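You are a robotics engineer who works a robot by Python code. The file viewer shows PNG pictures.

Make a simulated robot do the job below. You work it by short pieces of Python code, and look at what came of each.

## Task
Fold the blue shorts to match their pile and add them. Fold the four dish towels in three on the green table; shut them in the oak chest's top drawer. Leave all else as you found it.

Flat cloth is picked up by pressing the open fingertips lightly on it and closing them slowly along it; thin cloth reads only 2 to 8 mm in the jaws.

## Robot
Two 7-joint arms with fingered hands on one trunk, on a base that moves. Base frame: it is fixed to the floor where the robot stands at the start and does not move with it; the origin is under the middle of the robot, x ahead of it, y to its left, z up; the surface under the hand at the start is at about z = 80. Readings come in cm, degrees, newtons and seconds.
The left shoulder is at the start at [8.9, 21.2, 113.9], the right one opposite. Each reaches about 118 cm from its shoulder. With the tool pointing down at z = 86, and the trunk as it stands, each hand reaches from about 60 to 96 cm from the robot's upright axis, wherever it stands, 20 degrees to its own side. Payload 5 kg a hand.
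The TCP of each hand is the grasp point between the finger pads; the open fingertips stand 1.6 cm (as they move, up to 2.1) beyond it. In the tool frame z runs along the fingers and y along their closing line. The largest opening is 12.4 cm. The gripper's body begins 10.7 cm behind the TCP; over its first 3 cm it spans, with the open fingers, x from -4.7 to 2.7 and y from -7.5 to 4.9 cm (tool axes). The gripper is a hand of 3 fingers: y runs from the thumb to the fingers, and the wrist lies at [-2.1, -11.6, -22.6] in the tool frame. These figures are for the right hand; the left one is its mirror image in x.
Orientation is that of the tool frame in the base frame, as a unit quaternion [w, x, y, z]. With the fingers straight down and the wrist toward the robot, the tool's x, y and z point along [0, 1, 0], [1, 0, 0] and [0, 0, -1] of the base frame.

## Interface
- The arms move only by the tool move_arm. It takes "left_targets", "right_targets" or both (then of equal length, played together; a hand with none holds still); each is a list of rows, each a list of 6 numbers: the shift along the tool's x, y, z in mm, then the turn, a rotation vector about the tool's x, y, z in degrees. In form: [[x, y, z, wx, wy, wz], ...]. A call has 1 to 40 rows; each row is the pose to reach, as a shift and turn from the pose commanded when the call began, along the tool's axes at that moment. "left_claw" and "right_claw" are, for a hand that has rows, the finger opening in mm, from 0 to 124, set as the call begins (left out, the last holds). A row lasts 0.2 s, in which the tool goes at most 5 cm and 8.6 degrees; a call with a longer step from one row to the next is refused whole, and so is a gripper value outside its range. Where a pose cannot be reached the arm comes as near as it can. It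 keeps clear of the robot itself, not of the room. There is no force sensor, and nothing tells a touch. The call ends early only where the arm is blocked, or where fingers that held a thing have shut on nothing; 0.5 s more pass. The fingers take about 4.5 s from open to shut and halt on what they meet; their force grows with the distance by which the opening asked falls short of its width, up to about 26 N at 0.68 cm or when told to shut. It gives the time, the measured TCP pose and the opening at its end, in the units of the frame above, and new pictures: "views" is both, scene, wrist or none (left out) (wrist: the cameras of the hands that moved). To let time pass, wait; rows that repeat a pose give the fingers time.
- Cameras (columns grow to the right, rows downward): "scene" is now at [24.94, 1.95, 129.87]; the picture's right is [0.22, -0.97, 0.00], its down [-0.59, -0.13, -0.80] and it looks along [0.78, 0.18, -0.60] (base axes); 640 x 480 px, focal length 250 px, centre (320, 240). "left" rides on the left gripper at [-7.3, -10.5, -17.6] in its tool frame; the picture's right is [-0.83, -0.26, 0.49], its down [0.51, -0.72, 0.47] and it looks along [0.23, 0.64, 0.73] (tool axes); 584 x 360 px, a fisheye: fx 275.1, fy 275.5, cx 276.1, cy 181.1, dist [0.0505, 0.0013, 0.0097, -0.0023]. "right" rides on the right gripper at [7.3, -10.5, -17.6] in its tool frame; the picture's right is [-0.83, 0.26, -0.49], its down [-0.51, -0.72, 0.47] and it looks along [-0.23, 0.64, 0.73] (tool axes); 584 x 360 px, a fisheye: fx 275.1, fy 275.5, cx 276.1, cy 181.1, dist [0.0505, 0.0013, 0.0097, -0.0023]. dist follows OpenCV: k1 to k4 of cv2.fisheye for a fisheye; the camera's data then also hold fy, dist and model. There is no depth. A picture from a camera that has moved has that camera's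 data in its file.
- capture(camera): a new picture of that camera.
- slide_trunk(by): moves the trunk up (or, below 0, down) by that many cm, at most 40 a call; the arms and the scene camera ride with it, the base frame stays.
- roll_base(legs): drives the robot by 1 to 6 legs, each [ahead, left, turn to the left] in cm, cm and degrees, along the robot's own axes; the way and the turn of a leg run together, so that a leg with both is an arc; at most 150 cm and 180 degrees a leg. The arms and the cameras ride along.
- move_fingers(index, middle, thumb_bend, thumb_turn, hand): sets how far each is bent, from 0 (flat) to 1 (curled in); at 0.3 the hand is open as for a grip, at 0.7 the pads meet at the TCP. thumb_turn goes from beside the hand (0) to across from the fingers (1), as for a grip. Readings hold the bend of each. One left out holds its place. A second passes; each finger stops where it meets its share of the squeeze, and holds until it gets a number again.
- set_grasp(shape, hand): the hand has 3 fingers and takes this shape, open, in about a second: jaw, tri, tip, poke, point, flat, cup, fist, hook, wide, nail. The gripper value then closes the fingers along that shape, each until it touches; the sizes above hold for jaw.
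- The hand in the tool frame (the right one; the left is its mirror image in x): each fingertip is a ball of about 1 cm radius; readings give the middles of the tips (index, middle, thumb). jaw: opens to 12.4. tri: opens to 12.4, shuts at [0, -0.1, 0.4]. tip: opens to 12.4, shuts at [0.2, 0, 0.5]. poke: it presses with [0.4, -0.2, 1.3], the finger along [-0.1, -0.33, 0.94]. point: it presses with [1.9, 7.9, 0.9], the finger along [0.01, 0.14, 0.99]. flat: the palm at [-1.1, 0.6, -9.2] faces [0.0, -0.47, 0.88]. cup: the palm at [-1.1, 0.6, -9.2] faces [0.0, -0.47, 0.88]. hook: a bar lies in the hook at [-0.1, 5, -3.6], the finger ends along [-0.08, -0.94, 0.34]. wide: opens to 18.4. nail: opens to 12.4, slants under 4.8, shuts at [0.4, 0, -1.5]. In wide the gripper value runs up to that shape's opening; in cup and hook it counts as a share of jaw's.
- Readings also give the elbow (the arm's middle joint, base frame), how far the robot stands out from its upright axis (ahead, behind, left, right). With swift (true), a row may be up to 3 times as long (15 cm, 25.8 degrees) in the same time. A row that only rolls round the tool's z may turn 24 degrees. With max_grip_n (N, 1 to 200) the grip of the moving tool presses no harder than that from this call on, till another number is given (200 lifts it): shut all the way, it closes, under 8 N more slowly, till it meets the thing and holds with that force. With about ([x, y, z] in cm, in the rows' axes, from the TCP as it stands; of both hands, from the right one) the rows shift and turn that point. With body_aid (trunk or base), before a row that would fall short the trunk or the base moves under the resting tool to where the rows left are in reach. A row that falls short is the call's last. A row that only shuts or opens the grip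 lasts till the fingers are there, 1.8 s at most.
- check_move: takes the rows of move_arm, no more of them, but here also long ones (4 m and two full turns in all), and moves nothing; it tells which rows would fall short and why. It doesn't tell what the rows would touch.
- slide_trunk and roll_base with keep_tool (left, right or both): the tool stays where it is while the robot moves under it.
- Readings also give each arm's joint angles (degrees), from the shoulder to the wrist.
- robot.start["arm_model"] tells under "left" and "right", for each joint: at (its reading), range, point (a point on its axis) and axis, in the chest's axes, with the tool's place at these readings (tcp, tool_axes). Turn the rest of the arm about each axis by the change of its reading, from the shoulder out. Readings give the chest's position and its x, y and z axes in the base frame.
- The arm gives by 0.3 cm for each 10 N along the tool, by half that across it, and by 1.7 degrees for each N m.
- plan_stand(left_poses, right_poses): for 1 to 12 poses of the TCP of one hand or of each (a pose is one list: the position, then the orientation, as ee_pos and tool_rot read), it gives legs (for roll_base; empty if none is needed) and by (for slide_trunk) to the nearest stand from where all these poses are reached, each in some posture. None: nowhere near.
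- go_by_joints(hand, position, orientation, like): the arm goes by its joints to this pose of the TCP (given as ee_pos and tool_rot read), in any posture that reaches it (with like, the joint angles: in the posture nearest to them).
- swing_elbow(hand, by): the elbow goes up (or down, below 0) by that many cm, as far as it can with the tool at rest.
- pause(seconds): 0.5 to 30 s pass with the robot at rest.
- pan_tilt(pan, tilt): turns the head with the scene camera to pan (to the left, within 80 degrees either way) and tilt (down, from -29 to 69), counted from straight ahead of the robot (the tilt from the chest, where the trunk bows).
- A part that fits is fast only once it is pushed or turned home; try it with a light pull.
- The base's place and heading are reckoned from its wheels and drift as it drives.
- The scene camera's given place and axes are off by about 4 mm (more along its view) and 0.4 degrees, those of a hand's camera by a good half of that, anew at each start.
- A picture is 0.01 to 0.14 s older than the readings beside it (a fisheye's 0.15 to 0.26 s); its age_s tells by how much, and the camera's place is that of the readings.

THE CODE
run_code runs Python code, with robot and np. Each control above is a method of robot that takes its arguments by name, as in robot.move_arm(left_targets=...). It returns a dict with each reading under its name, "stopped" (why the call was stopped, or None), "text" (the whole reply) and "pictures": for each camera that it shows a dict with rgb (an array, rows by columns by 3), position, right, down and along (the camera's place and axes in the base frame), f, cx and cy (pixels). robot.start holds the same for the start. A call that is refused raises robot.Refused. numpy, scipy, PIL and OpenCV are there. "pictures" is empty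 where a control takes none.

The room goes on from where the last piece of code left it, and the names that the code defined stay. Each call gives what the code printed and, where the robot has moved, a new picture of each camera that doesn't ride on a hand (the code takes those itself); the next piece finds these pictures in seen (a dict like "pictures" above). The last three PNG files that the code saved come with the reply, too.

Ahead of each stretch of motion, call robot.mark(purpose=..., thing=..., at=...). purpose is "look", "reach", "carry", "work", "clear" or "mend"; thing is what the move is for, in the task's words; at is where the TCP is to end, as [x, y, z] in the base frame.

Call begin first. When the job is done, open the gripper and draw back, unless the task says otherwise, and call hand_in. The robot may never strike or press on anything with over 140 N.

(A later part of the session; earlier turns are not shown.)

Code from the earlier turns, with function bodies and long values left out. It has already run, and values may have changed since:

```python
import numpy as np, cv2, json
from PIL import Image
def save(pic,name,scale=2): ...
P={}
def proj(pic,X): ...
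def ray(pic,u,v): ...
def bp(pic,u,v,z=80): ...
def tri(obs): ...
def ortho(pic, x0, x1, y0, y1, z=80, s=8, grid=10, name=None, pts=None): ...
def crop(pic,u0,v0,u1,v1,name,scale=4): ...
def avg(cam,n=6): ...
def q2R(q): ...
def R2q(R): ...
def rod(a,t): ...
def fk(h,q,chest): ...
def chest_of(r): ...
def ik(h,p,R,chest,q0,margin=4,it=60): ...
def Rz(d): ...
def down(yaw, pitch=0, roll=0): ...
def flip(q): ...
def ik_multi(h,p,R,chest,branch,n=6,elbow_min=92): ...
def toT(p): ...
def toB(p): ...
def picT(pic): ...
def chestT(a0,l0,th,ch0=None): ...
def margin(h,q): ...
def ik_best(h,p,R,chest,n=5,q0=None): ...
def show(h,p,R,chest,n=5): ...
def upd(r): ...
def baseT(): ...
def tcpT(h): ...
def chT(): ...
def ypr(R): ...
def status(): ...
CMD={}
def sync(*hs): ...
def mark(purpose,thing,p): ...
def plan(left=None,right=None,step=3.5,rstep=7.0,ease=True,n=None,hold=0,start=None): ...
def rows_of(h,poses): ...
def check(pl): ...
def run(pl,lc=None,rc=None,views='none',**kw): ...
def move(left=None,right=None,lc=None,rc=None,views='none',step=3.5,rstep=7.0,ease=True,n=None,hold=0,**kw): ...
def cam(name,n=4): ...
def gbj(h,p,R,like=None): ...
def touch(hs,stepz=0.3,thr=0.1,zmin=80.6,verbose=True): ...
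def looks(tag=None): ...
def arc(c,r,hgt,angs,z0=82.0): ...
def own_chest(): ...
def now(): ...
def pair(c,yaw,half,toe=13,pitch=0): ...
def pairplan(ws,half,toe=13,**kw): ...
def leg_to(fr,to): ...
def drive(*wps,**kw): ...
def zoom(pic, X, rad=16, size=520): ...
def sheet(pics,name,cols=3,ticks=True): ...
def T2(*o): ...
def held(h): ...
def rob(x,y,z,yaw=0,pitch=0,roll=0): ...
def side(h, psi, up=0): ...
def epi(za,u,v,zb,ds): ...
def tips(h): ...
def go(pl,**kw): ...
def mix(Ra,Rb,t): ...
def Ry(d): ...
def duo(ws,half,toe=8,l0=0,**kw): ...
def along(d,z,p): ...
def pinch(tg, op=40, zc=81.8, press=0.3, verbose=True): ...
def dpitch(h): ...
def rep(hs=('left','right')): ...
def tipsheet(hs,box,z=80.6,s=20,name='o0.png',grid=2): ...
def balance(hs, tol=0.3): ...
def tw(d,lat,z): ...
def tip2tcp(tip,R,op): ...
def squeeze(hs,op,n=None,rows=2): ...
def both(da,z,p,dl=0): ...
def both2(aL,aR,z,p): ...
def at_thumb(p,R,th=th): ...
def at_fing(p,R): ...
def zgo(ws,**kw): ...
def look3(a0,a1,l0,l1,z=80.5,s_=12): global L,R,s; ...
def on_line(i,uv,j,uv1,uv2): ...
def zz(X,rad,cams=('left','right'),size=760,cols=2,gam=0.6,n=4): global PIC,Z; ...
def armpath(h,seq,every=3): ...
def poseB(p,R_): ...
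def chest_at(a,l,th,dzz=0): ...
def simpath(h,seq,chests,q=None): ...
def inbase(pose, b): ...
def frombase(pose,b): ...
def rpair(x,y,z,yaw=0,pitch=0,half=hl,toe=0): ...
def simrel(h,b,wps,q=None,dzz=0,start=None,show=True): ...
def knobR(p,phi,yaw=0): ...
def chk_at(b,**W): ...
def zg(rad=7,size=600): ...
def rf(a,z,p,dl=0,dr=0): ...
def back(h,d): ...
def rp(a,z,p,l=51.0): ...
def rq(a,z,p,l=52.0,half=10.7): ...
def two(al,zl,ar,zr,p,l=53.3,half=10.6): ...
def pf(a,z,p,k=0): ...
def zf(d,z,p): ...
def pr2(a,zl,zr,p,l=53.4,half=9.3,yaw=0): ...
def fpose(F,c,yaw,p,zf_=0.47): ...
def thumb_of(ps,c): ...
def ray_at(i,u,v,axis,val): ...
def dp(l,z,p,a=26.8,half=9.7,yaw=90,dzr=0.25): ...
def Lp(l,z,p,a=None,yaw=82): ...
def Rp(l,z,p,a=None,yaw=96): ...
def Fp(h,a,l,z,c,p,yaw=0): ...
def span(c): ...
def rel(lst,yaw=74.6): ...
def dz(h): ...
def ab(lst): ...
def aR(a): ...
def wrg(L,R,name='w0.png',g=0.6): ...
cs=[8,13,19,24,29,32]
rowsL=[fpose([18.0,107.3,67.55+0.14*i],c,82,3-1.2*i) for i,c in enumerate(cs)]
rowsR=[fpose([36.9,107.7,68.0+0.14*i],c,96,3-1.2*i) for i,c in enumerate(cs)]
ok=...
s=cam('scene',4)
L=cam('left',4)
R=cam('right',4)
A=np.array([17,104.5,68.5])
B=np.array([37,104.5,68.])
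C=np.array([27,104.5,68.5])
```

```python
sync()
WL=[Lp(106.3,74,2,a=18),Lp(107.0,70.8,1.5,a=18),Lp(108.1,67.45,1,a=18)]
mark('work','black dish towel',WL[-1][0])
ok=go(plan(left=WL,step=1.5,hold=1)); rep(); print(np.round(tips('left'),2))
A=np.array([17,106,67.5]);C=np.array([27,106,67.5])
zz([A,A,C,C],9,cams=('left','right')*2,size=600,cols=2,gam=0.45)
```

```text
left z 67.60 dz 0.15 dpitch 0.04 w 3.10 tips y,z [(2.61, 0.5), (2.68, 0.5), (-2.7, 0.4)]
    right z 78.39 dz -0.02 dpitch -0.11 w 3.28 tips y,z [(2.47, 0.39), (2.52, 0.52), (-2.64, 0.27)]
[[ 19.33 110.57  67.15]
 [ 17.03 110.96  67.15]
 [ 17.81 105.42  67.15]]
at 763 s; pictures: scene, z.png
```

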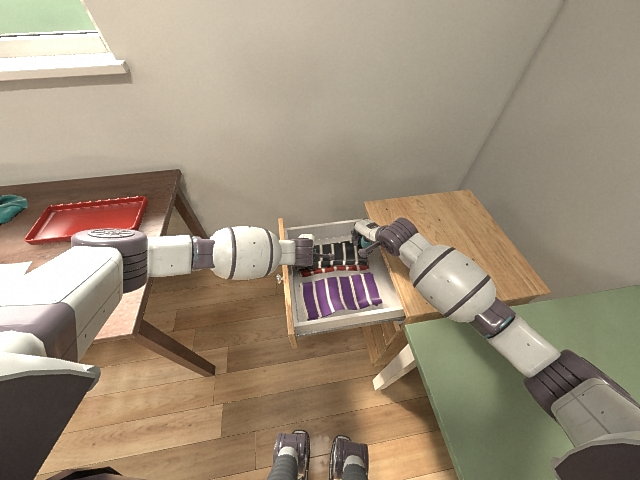

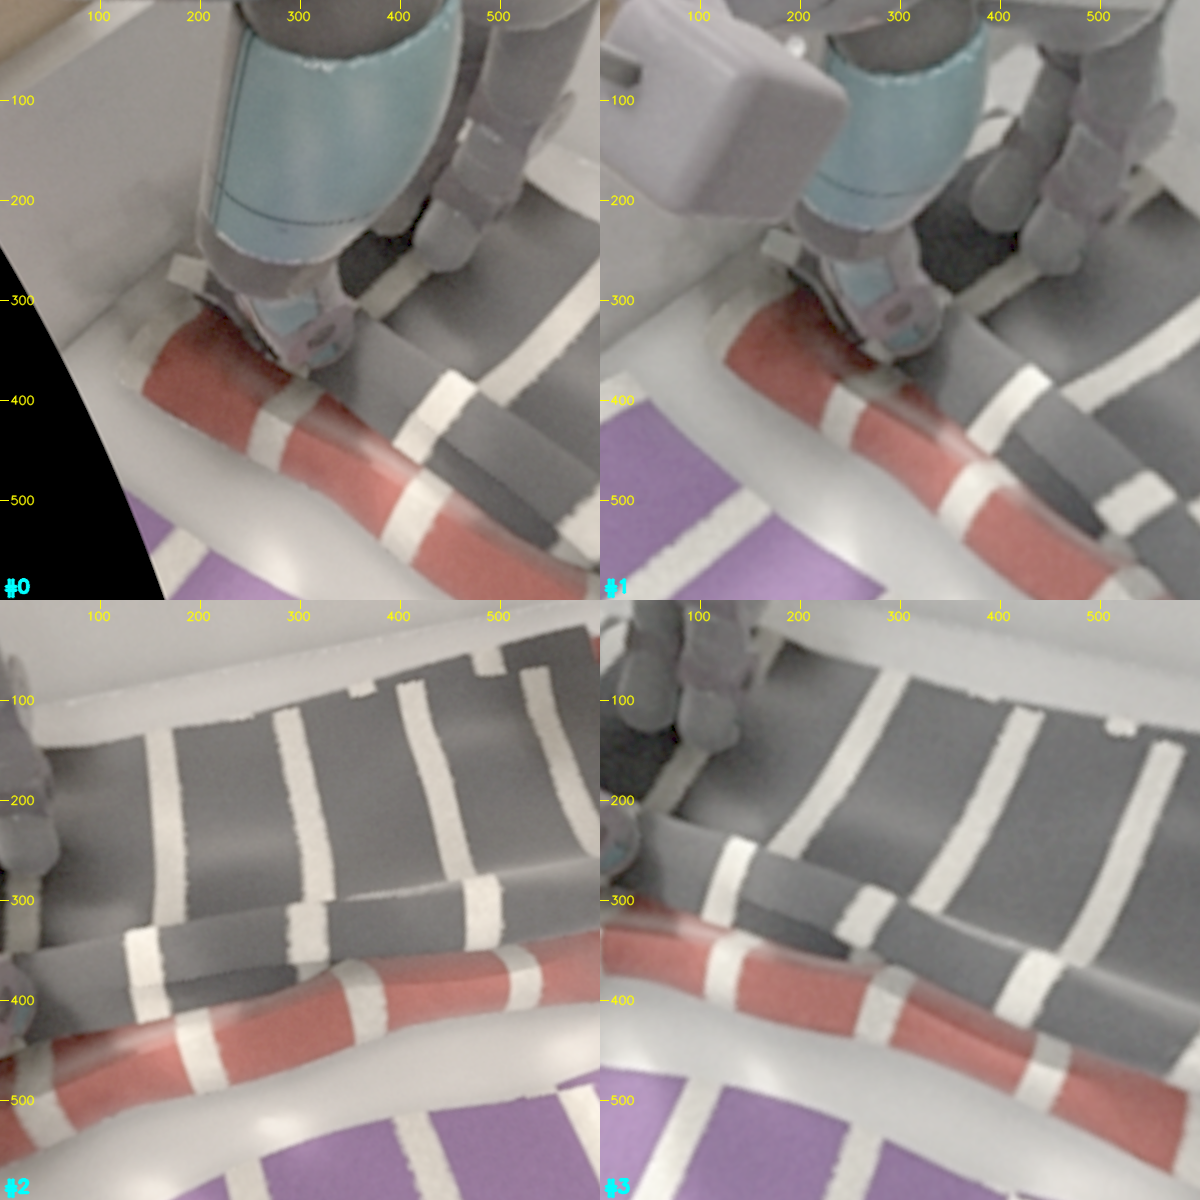

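```python
print('s2 top, mountain, hem, base, far'); T2((2,142,330),(3,142,240)); T2((2,147,388),(3,128,285)); T2((2,152,420),(3,119,322)); T2((2,160,132),(3,298,72))
print('s3'); T2((2,306,304),(3,282,290)); T2((2,309,364),(3,251,338)); T2((2,288,110),(3,430,110))
print('s1 top'); T2((0,360,308),(1,352,300))
L=PIC['left'];R=PIC['right']; s=cam('scene',4)
g=lambda im:np.clip((im/255.)**0.55*255,0,255).astype(np.uint8)
Image.fromarray(g(np.hstack([ortho(q,8,46,95,122,z=67,s=20,grid=5) for q in (L,R,s)]))).save('o1.png')
```

```text
s2 top, mountain, hem, base, far
[ 22.5 105.3  69.7] [[-0.8, -4.1], [-1.1, 3.6]]
[ 22.2 104.3  68.6] [[-0.1, -7.2], [-3.1, 5.7]]
[ 22.  103.7  67.5] [[0.1, -2.9], [-1.4, 2.2]]
[ 24.4 115.1  66.8] [[-3.8, -6.3], [0.6, 7.4]]
s3
[ 26.8 104.8  69.6] [[-0.9, -4.8], [-1.5, 4.4]]
[ 26.3 103.2  69.4] [[-0.4, -5.2], [-2.1, 4.4]]
[ 29.2 114.6  66.9] [[-2.7, -5.9], [-0.1, 7.0]]
s1 top
[ 19.3 105.4  69.9] [[2.0, -3.1], [-2.2, 2.7]]
at 763 s; pictures: o1.png
```

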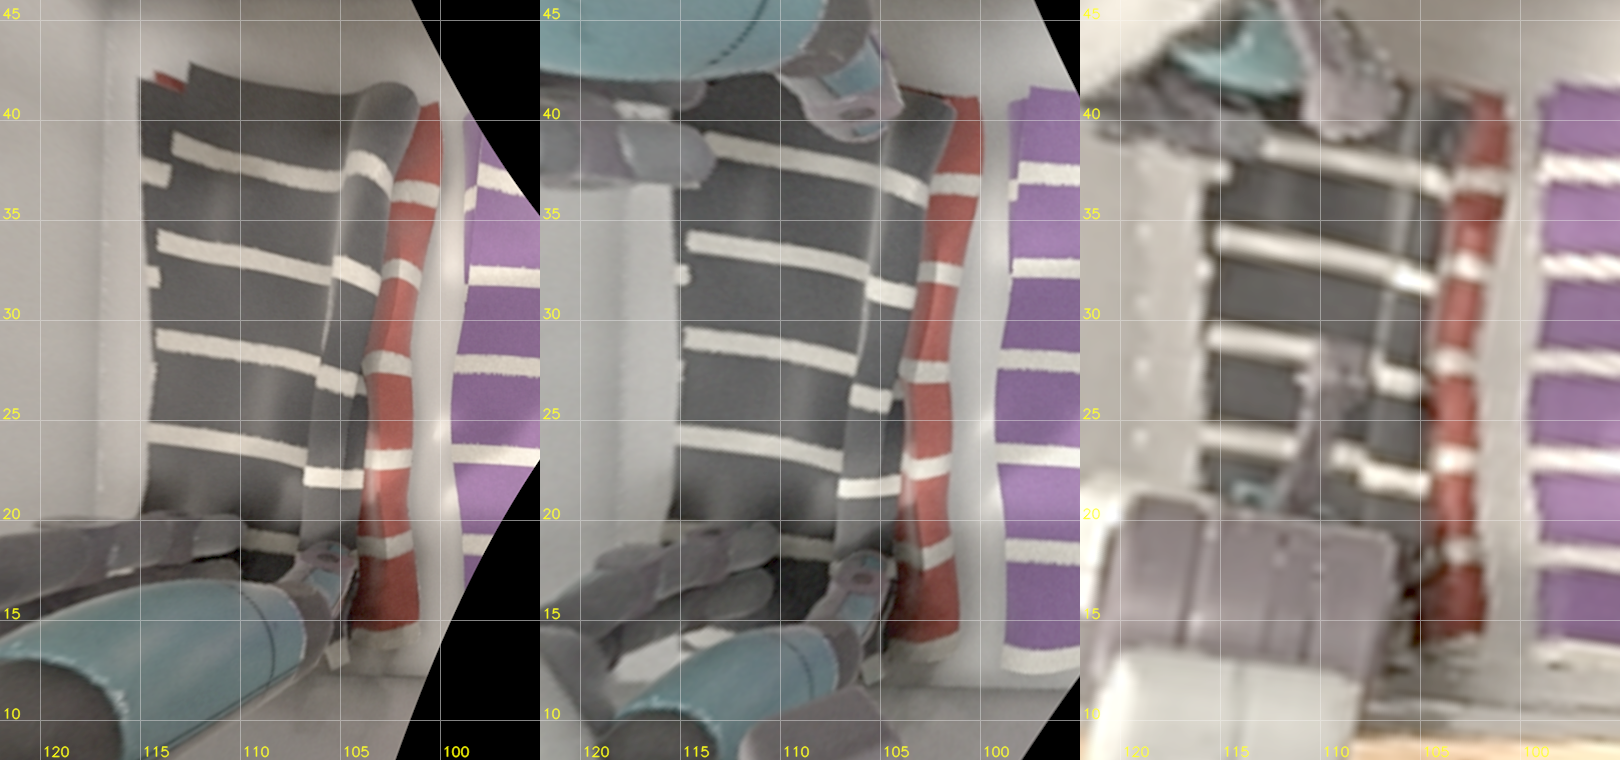

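```python
F0=CMD['left'][0]+CMD['left'][1]@np.array([0,span(32)/2,0.47]); print(F0)
cs=[35,40,45,50,55,60,64,66,66]
rowsL=[fpose([F0[0],F0[1],F0[2]+0.05],c,82,1.2) for c in cs]
print([np.round(thumb_of(r_,c)[[1,2]],2) for r_,c in zip(rowsL,cs)])
mark('work','black dish towel',rowsL[-1][0])
ok=go({'left':rowsL},lc=66); rep(); print(np.round(tips('left'),2))
A=np.array([17,105,67.5]);C=np.array([27,105,67.5])
zz([A,A,C,C],9,cams=('left','right')*2,size=600,cols=2,gam=0.45)
L=PIC['left'];R=PIC['right']; s=cam('scene',4)
Image.fromarray(g(np.hstack([ortho(q,8,46,95,122,z=67,s=20,grid=5) for q in (L,R,s)]))).save('o1.png')
```

```text
[ 18.3604318  110.66460553  67.0251337 ]
[array([105.25,  67.03]), array([104.74,  67.02]), array([104.24,  67.01]), array([103.73,  67.  ]), array([103.23,  66.99]), array([102.72,  66.98]), array([102.32,  66.97]), array([102.12,  66.96]), array([102.12,  66.96])]
    left z 67.44 dz -0.01 dpitch 0.08 w 6.50 tips y,z [(4.15, 0.52), (4.29, 0.5), (-4.37, 0.29)]
    right z 78.41 dz 0.00 dpitch -0.11 w 3.28 tips y,z [(2.47, 0.39), (2.52, 0.52), (-2.64, 0.27)]
[[ 19.25 110.42  67.01]
 [ 16.88 110.88  67.04]
 [ 17.33 102.08  67.05]]
at 765 s; pictures: scene, z.png, o1.png
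```

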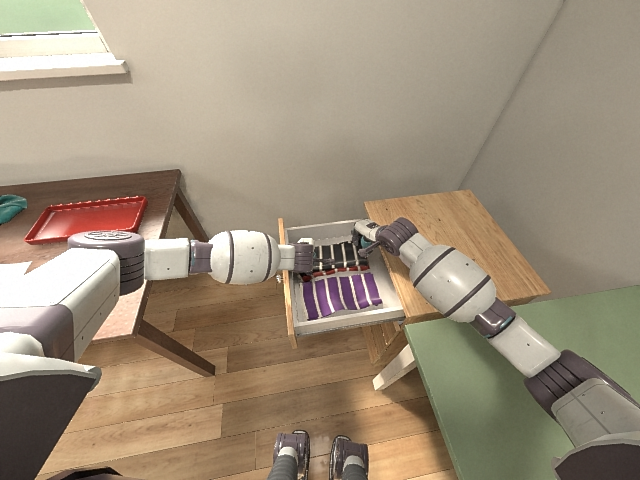

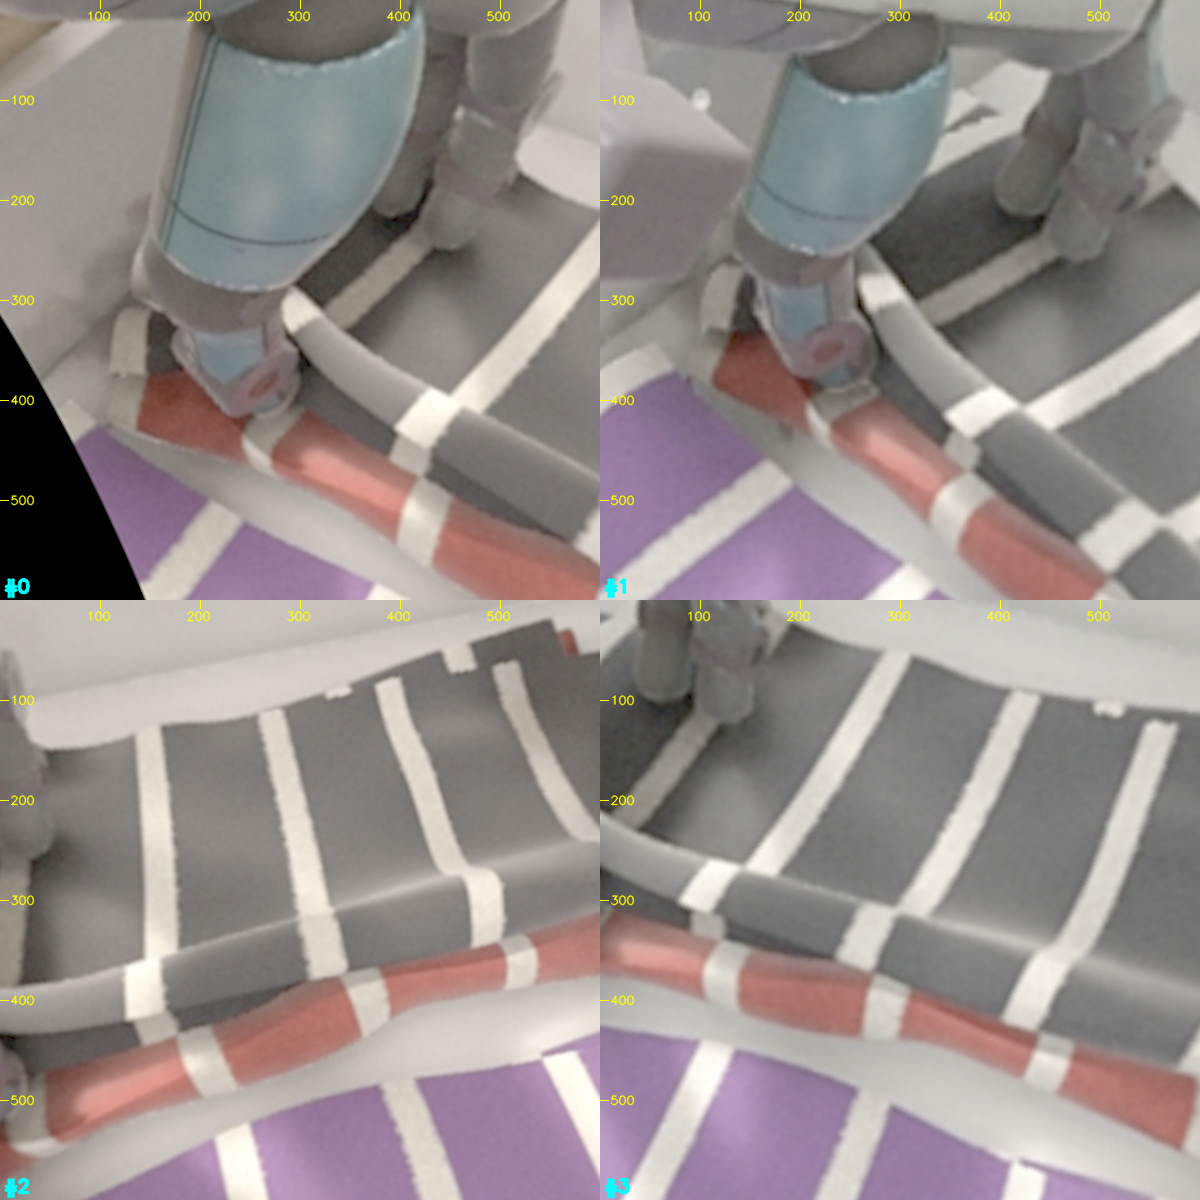

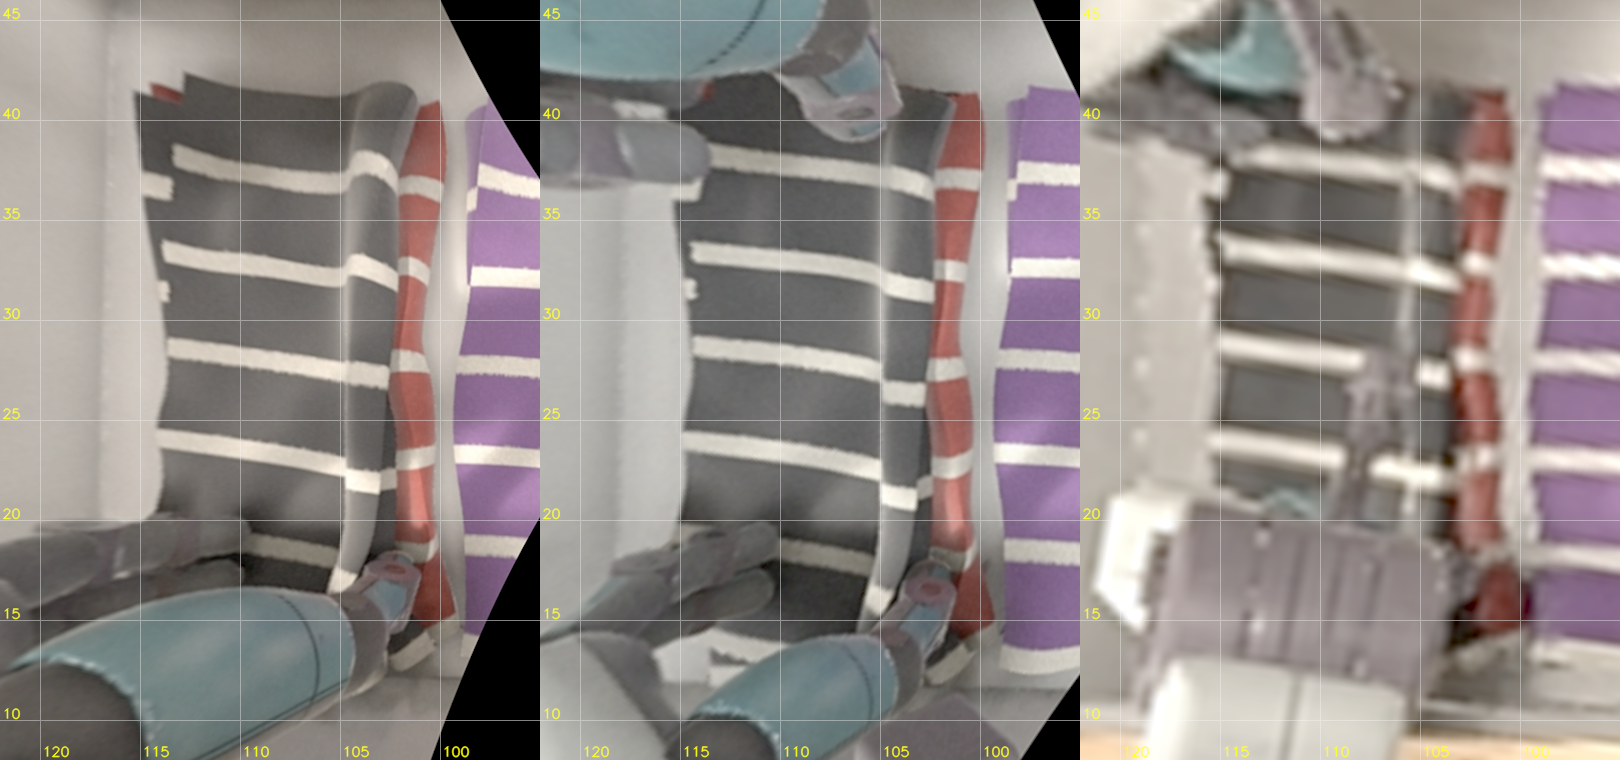

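```python
sync()
mark('work','black dish towel',[18.3,104.3,74.5])
ok=go(plan(left=[Lp(105.6,68.7,1,a=17.8),Lp(104.3,72,1,a=17.8),Lp(104.3,74.8,1,a=18.2)],step=1.6),lc=45)
A=np.array([17,103.5,68.5]);C=np.array([27,103.5,68.5])
zz([A,A,C,C],6.5,cams=('left','right')*2,size=600,cols=2,gam=0.45,n=6)
```

```text
at 767 s; pictures: scene, z.png
```

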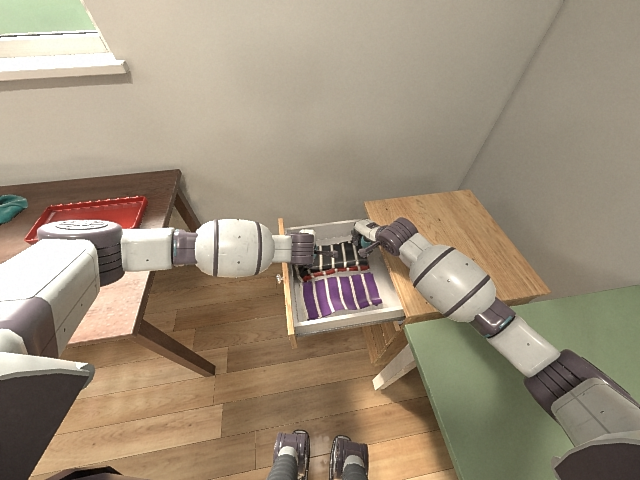

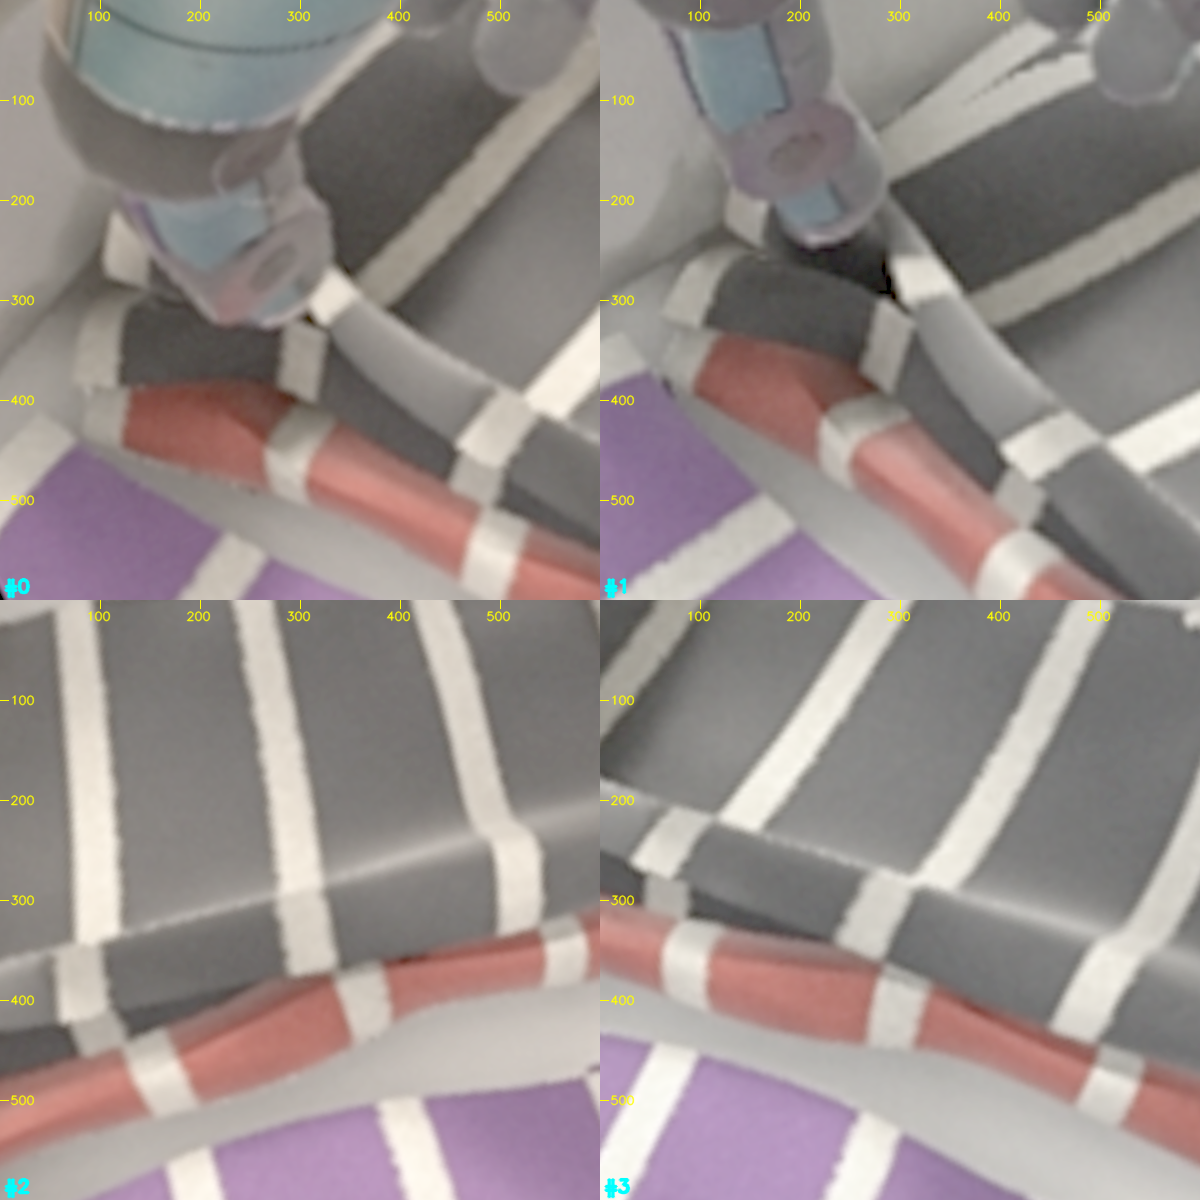

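```python
print('s1 top, mountain, hemtop, hem, redlobe, rededge'); T2((0,335,275),(1,312,258)); T2((0,318,315),(1,322,298)); T2((0,305,328),(1,293,315)); T2((0,298,392),(1,278,382)); T2((0,290,452),(1,240,428)); T2((0,286,497),(1,238,478))
print('s2 top, mountain, hem, redlobe, rededge'); T2((2,80,350),(3,88,215)); T2((2,82,420),(3,55,268)); T2((2,105,452),(3,67,315)); T2((2,160,462),(3,87,348)); T2((2,175,512),(3,88,402))
print('s3 top, mountain, redlobe, rededge'); T2((2,300,295),(3,290,277)); T2((2,312,371),(3,258,350)); T2((2,362,395),(3,300,395)); T2((2,372,440),(3,293,447))
```

```text
s1 top, mountain, hemtop, hem, redlobe, rededge
[ 18.2 102.7  71.8] [[-0.6, 1.0], [0.8, -0.8]]
[ 17.8 103.2  69.4] [[6.2, -8.0], [-7.9, 6.2]]
[ 17.7 102.6  69.4] [[1.5, -2.0], [-1.9, 1.6]]
[ 17.9 101.9  67.9] [[2.0, -2.6], [-2.6, 2.0]]
[ 18.7 100.3  68.7] [[0.2, -0.3], [-0.3, 0.2]]
[ 18.8 100.   67.2] [[2.4, -2.8], [-3.1, 2.1]]
s2 top, mountain, hem, redlobe, rededge
[ 22.3 103.2  69.8] [[-0.7, -5.3], [-2.1, 4.7]]
[ 22.  102.   69.4] [[-0.7, -7.4], [-3.2, 6.3]]
[ 22.2 101.7  68. ] [[-0.5, -5.0], [-2.2, 4.3]]
[ 23.2 100.7  69. ] [[-0.3, -2.7], [-1.2, 2.3]]
[ 23.2 100.1  67.4] [[-0.3, -3.5], [-1.6, 2.9]]
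s3 top, mountain, redlobe, rededge
[ 26.9 103.1  69.9] [[-0.9, -6.3], [-2.5, 5.8]]
[ 26.7 101.6  69.3] [[-0.6, -4.6], [-2.0, 4.2]]
[ 27.7 101.3  68.3] [[-0.9, -8.3], [-3.8, 7.4]]
[ 27.7 100.6  67.1] [[-0.7, -6.4], [-3.0, 5.8]]
at 767 s; pictures: none, as the robot has not moved
```

```python
sync()
WL=[Lp(106.0,72.9,1.5,a=19.8),Lp(105.4,69.9,1.5,a=20),Lp(104.6,67.3,1.5,a=20)]
mark('work','black dish towel',WL[-1][0])
ok=go(plan(left=WL,step=1.5,hold=1)); rep(); print(np.round(tips('left'),2))
A=np.array([17,103.5,67.5]);C=np.array([27,103.5,67.5])
zz([A,A,C,C],8,cams=('left','right')*2,size=600,cols=2,gam=0.45,n=6)
```

```text
left z 67.38 dz 0.08 dpitch -0.34 w 4.37 tips y,z [(3.24, 0.55), (3.17, 0.48), (-3.33, 0.29)]
    right z 78.40 dz 0.02 dpitch -0.00 w 3.28 tips y,z [(2.47, 0.39), (2.52, 0.52), (-2.64, 0.27)]
[[ 21.25 107.76  66.89]
 [ 18.92 108.01  66.97]
 [ 19.53 101.36  67.02]]
at 769 s; pictures: scene, z.png
```

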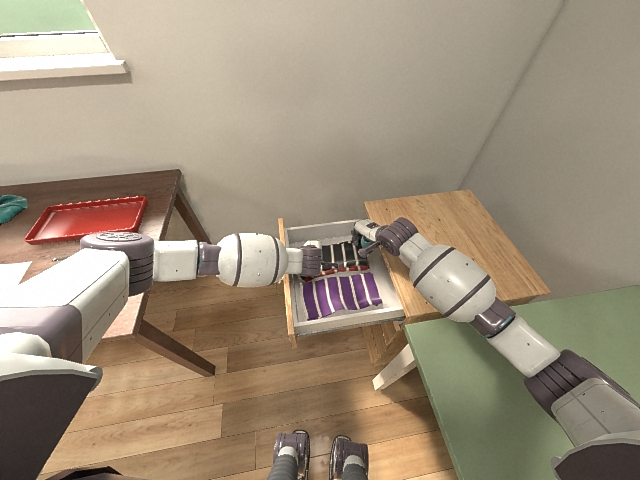

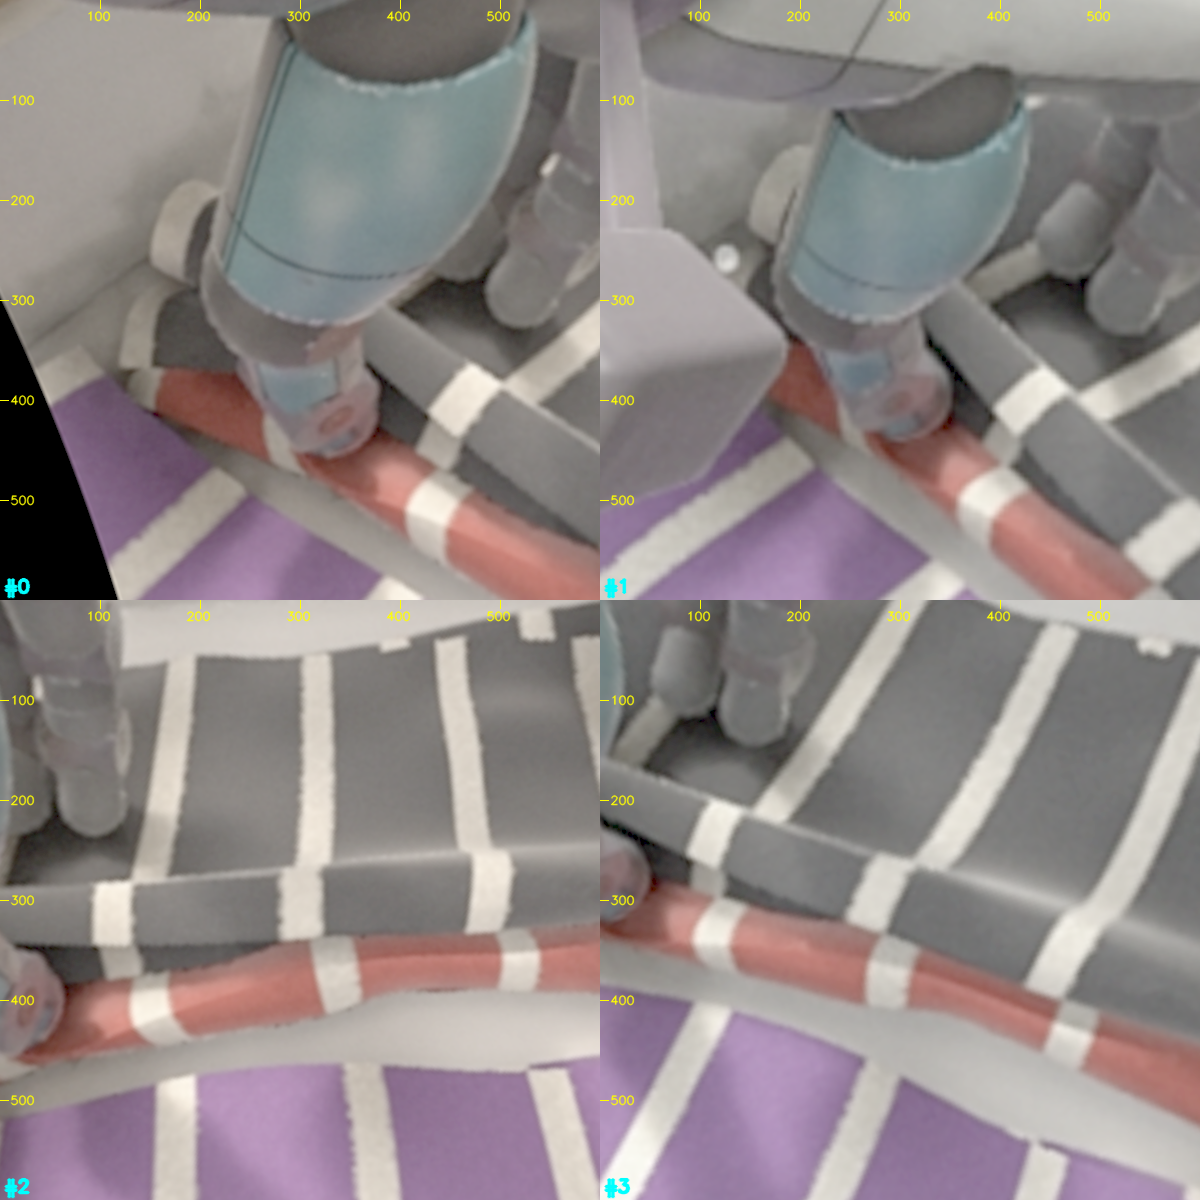

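```python
sync()
def FPl(l,z,p,a=20.3,c=45): return fpose([a,l,z],c,82,p)
WL=[FPl(107.3,69.2,-2),FPl(105.4,70.0,-5),FPl(104.1,68.7,-6),FPl(103.2,66.85,-6)]
mark('work','black dish towel',WL[-1][0])
ok=go(plan(left=WL,step=1.3,hold=2)); rep(); print(np.round(tips('left'),2))
A=np.array([17,103.5,67.5]);C=np.array([27,103.5,67.5])
zz([A,A,C,C],8,cams=('left','right')*2,size=600,cols=2,gam=0.45,n=6)
```

```text
dev left [0.05 0.11 0.27]
    left z 67.93 dz 0.27 dpitch 0.71 w 4.51 tips y,z [(3.24, 0.55), (3.17, 0.48), (-3.48, 0.4)]
    right z 78.35 dz -0.05 dpitch -0.00 w 3.28 tips y,z [(2.47, 0.39), (2.52, 0.52), (-2.64, 0.27)]
[[ 21.15 103.2   67.09]
 [ 18.83 103.46  67.16]
 [ 19.39  96.7   67.85]]
at 772 s; pictures: scene, z.png
```

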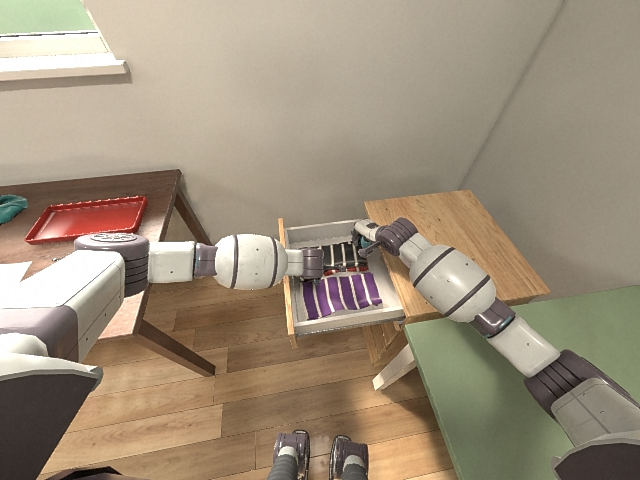

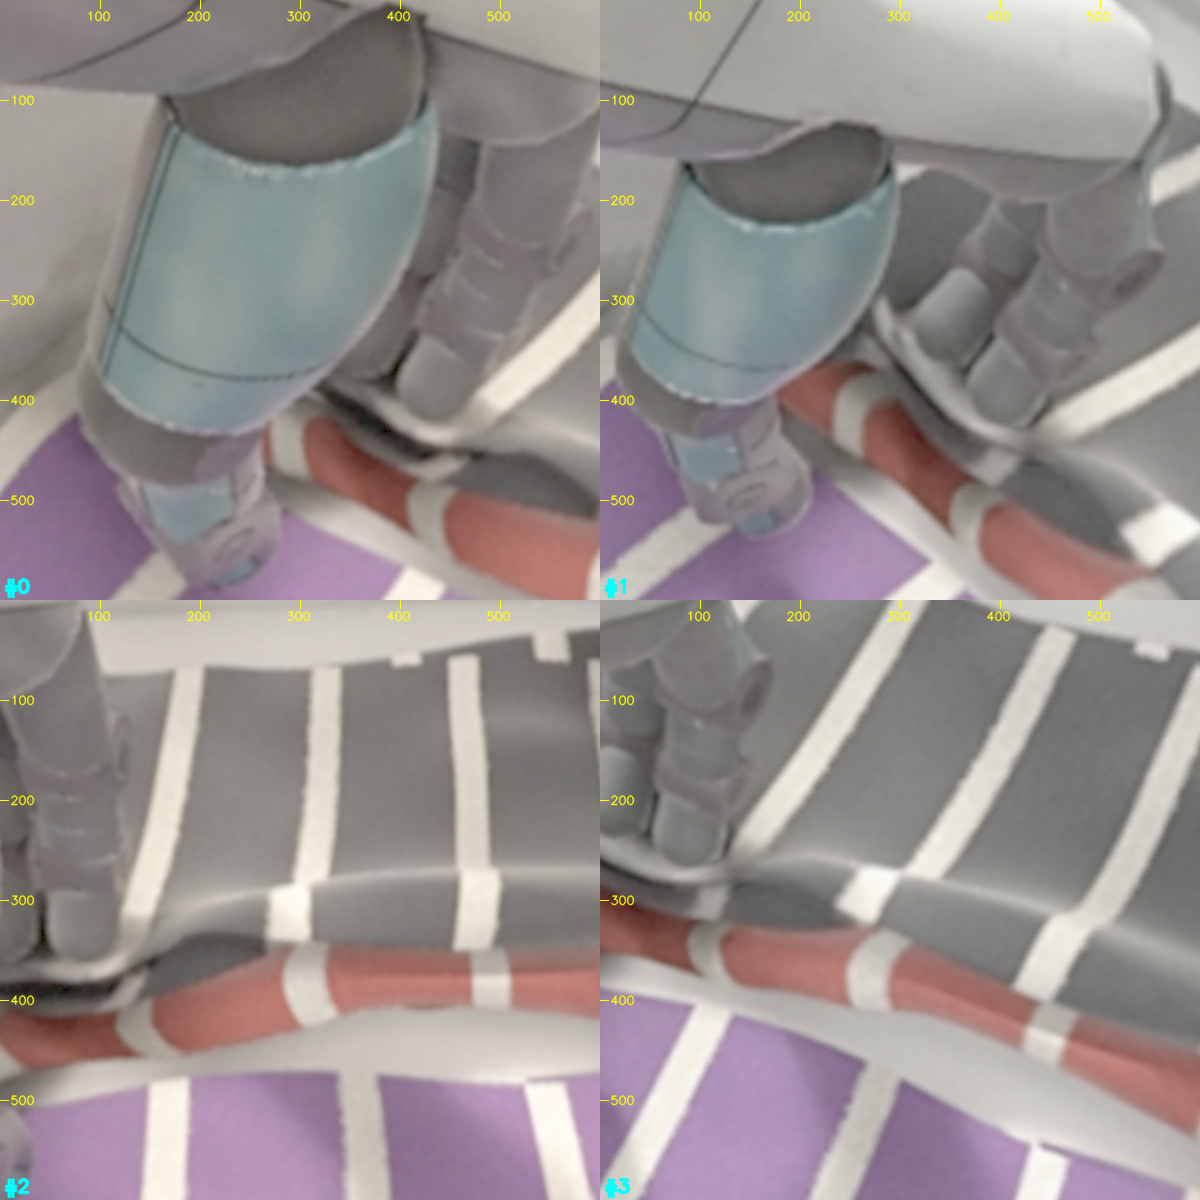

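```python
sync()
mark('clear','black dish towel',[17.7,102,78.5])
ok=go(plan(left=[FPl(103.3,69.8,-4),Lp(102,78.5,5,a=17.7)],step=2.6))
s=cam('scene',4); L=cam('left',5); R=cam('right',5); wrg(L,R)
Image.fromarray(g(np.hstack([ortho(q,8,46,92,122,z=67.5,s=19,grid=5) for q in (L,R,s)]))).save('o1.png')
A=np.array([17,103,68.]);C=np.array([28,103,68.])
zz([A,A,C,C],7.5,cams=('left','right')*2,size=600,cols=2,gam=0.45,n=6)
```

```text
dev left [-0.05 -0.05 -0.36]
at 774 s; pictures: scene, w0.png, o1.png, z.png
```

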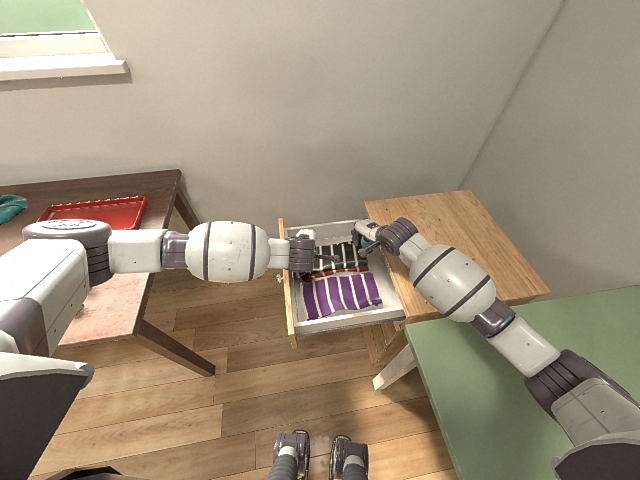

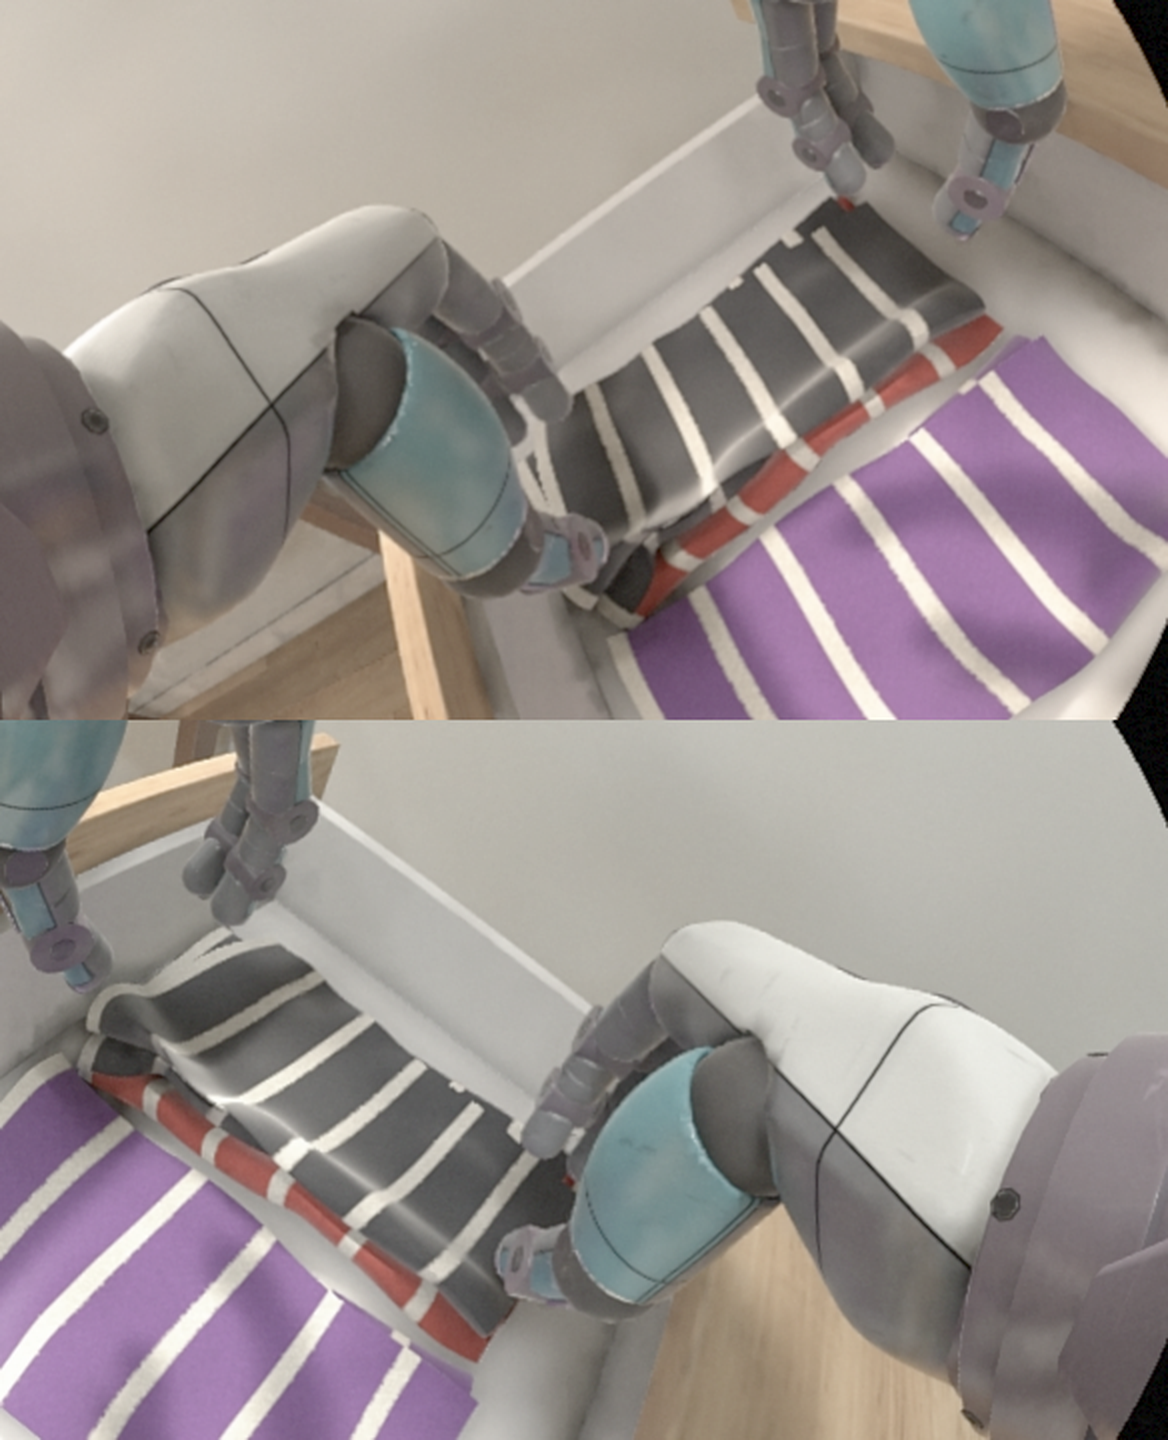

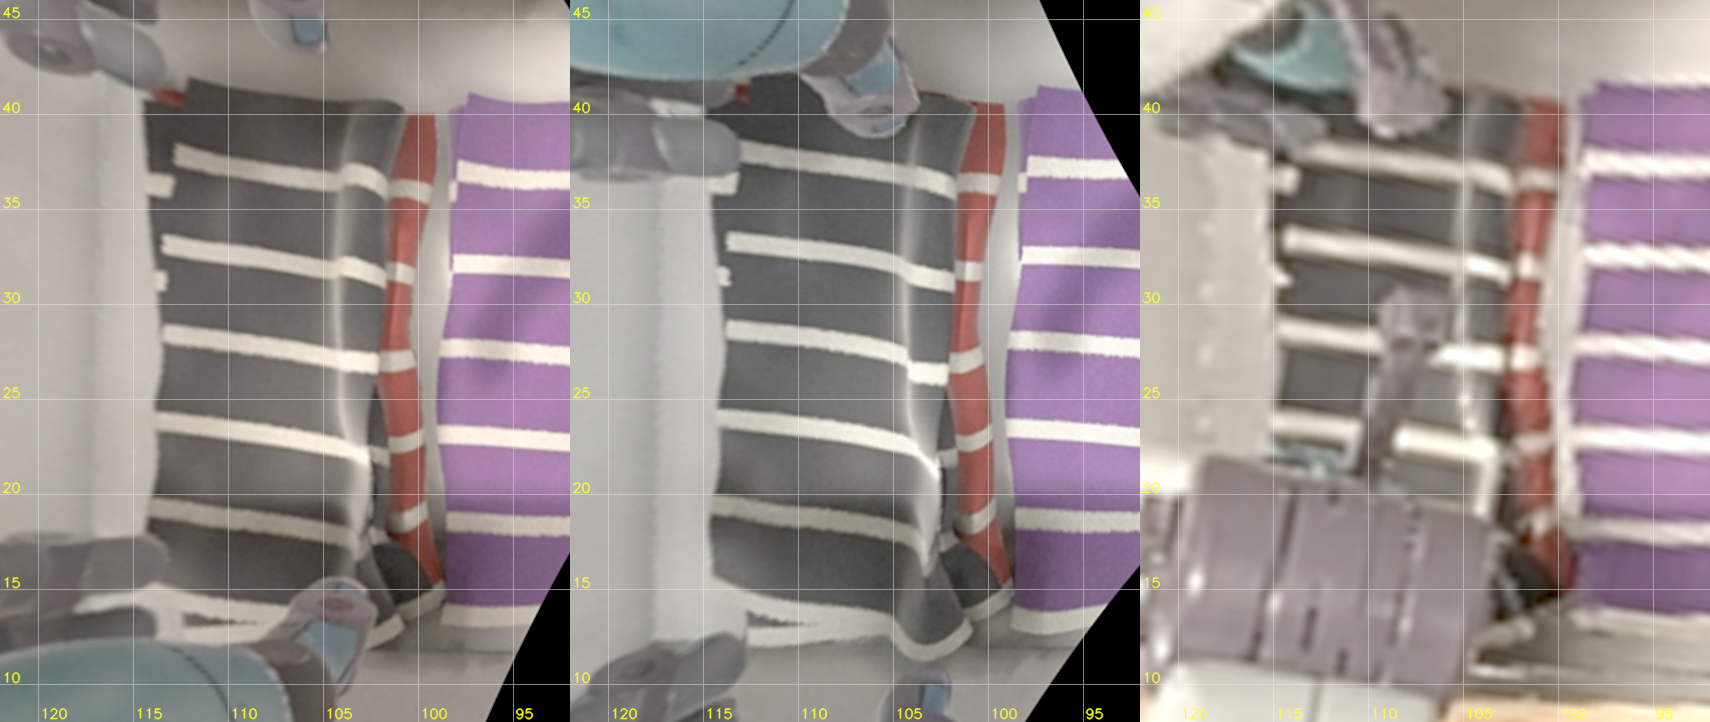

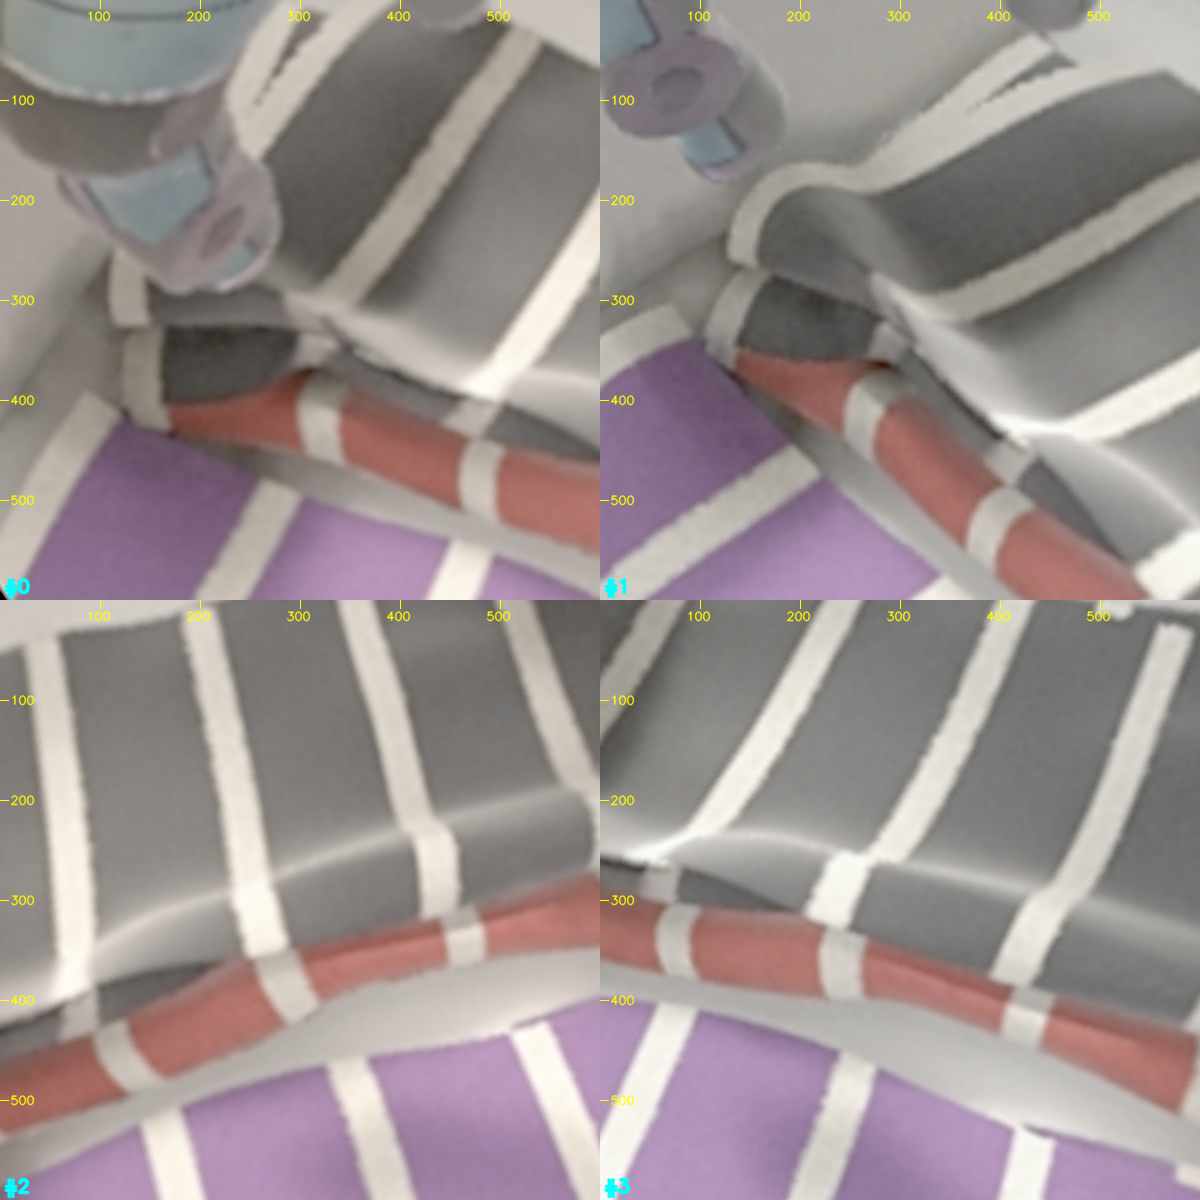

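```python
P['drBlack']=(s,L,R)
sync()
mark('reach','orange dish towel',[81.5,-2.6,81.6])
l_=rob(62.5,14.5,91,-8,2); r_=rob(62.5,-4.6,91,8,2); print(l_[0],r_[0])
ok=go(plan(left=[(CMD['left'][0]+[0,0,6],CMD['left'][1]),l_],right=[(CMD['right'][0]+[-0.5,0,6],CMD['right'][1]),r_],step=3.3),lc=50,rc=50)
def arcpts(fr,to,n=6):
    x,y,t=leg_to(fr,to); o=[]
    for k in np.linspace(0,1,n):
        th=np.radians(t*k); V=np.eye(2) if abs(th)<1e-4 else np.array([[np.sin(th),-(1-np.cos(th))],[1-np.cos(th),np.sin(th)]])/th
        d=(Rz(fr[2])@np.r_[V@np.array([x,y])*k,0])[:2]; o.append((round(fr[0]+d[0],1),round(fr[1]+d[1],1),round(fr[2]+t*k)))
    return o
print(arcpts(baseT(),(7.5,-27.6,15)))
```

```text
[ 13.40660252 105.31172316  91.        ] [31.72949943 99.91900134 91.        ]
[(np.float64(9.7), np.float64(41.3), 74), (np.float64(15.0), np.float64(27.9), 62), (np.float64(17.4), np.float64(13.7), 50), (np.float64(17.0), np.float64(-0.6), 38), (np.float64(13.6), np.float64(-14.6), 27), (np.float64(7.5), np.float64(-27.6), 15)]
at 776 s; pictures: scene
```

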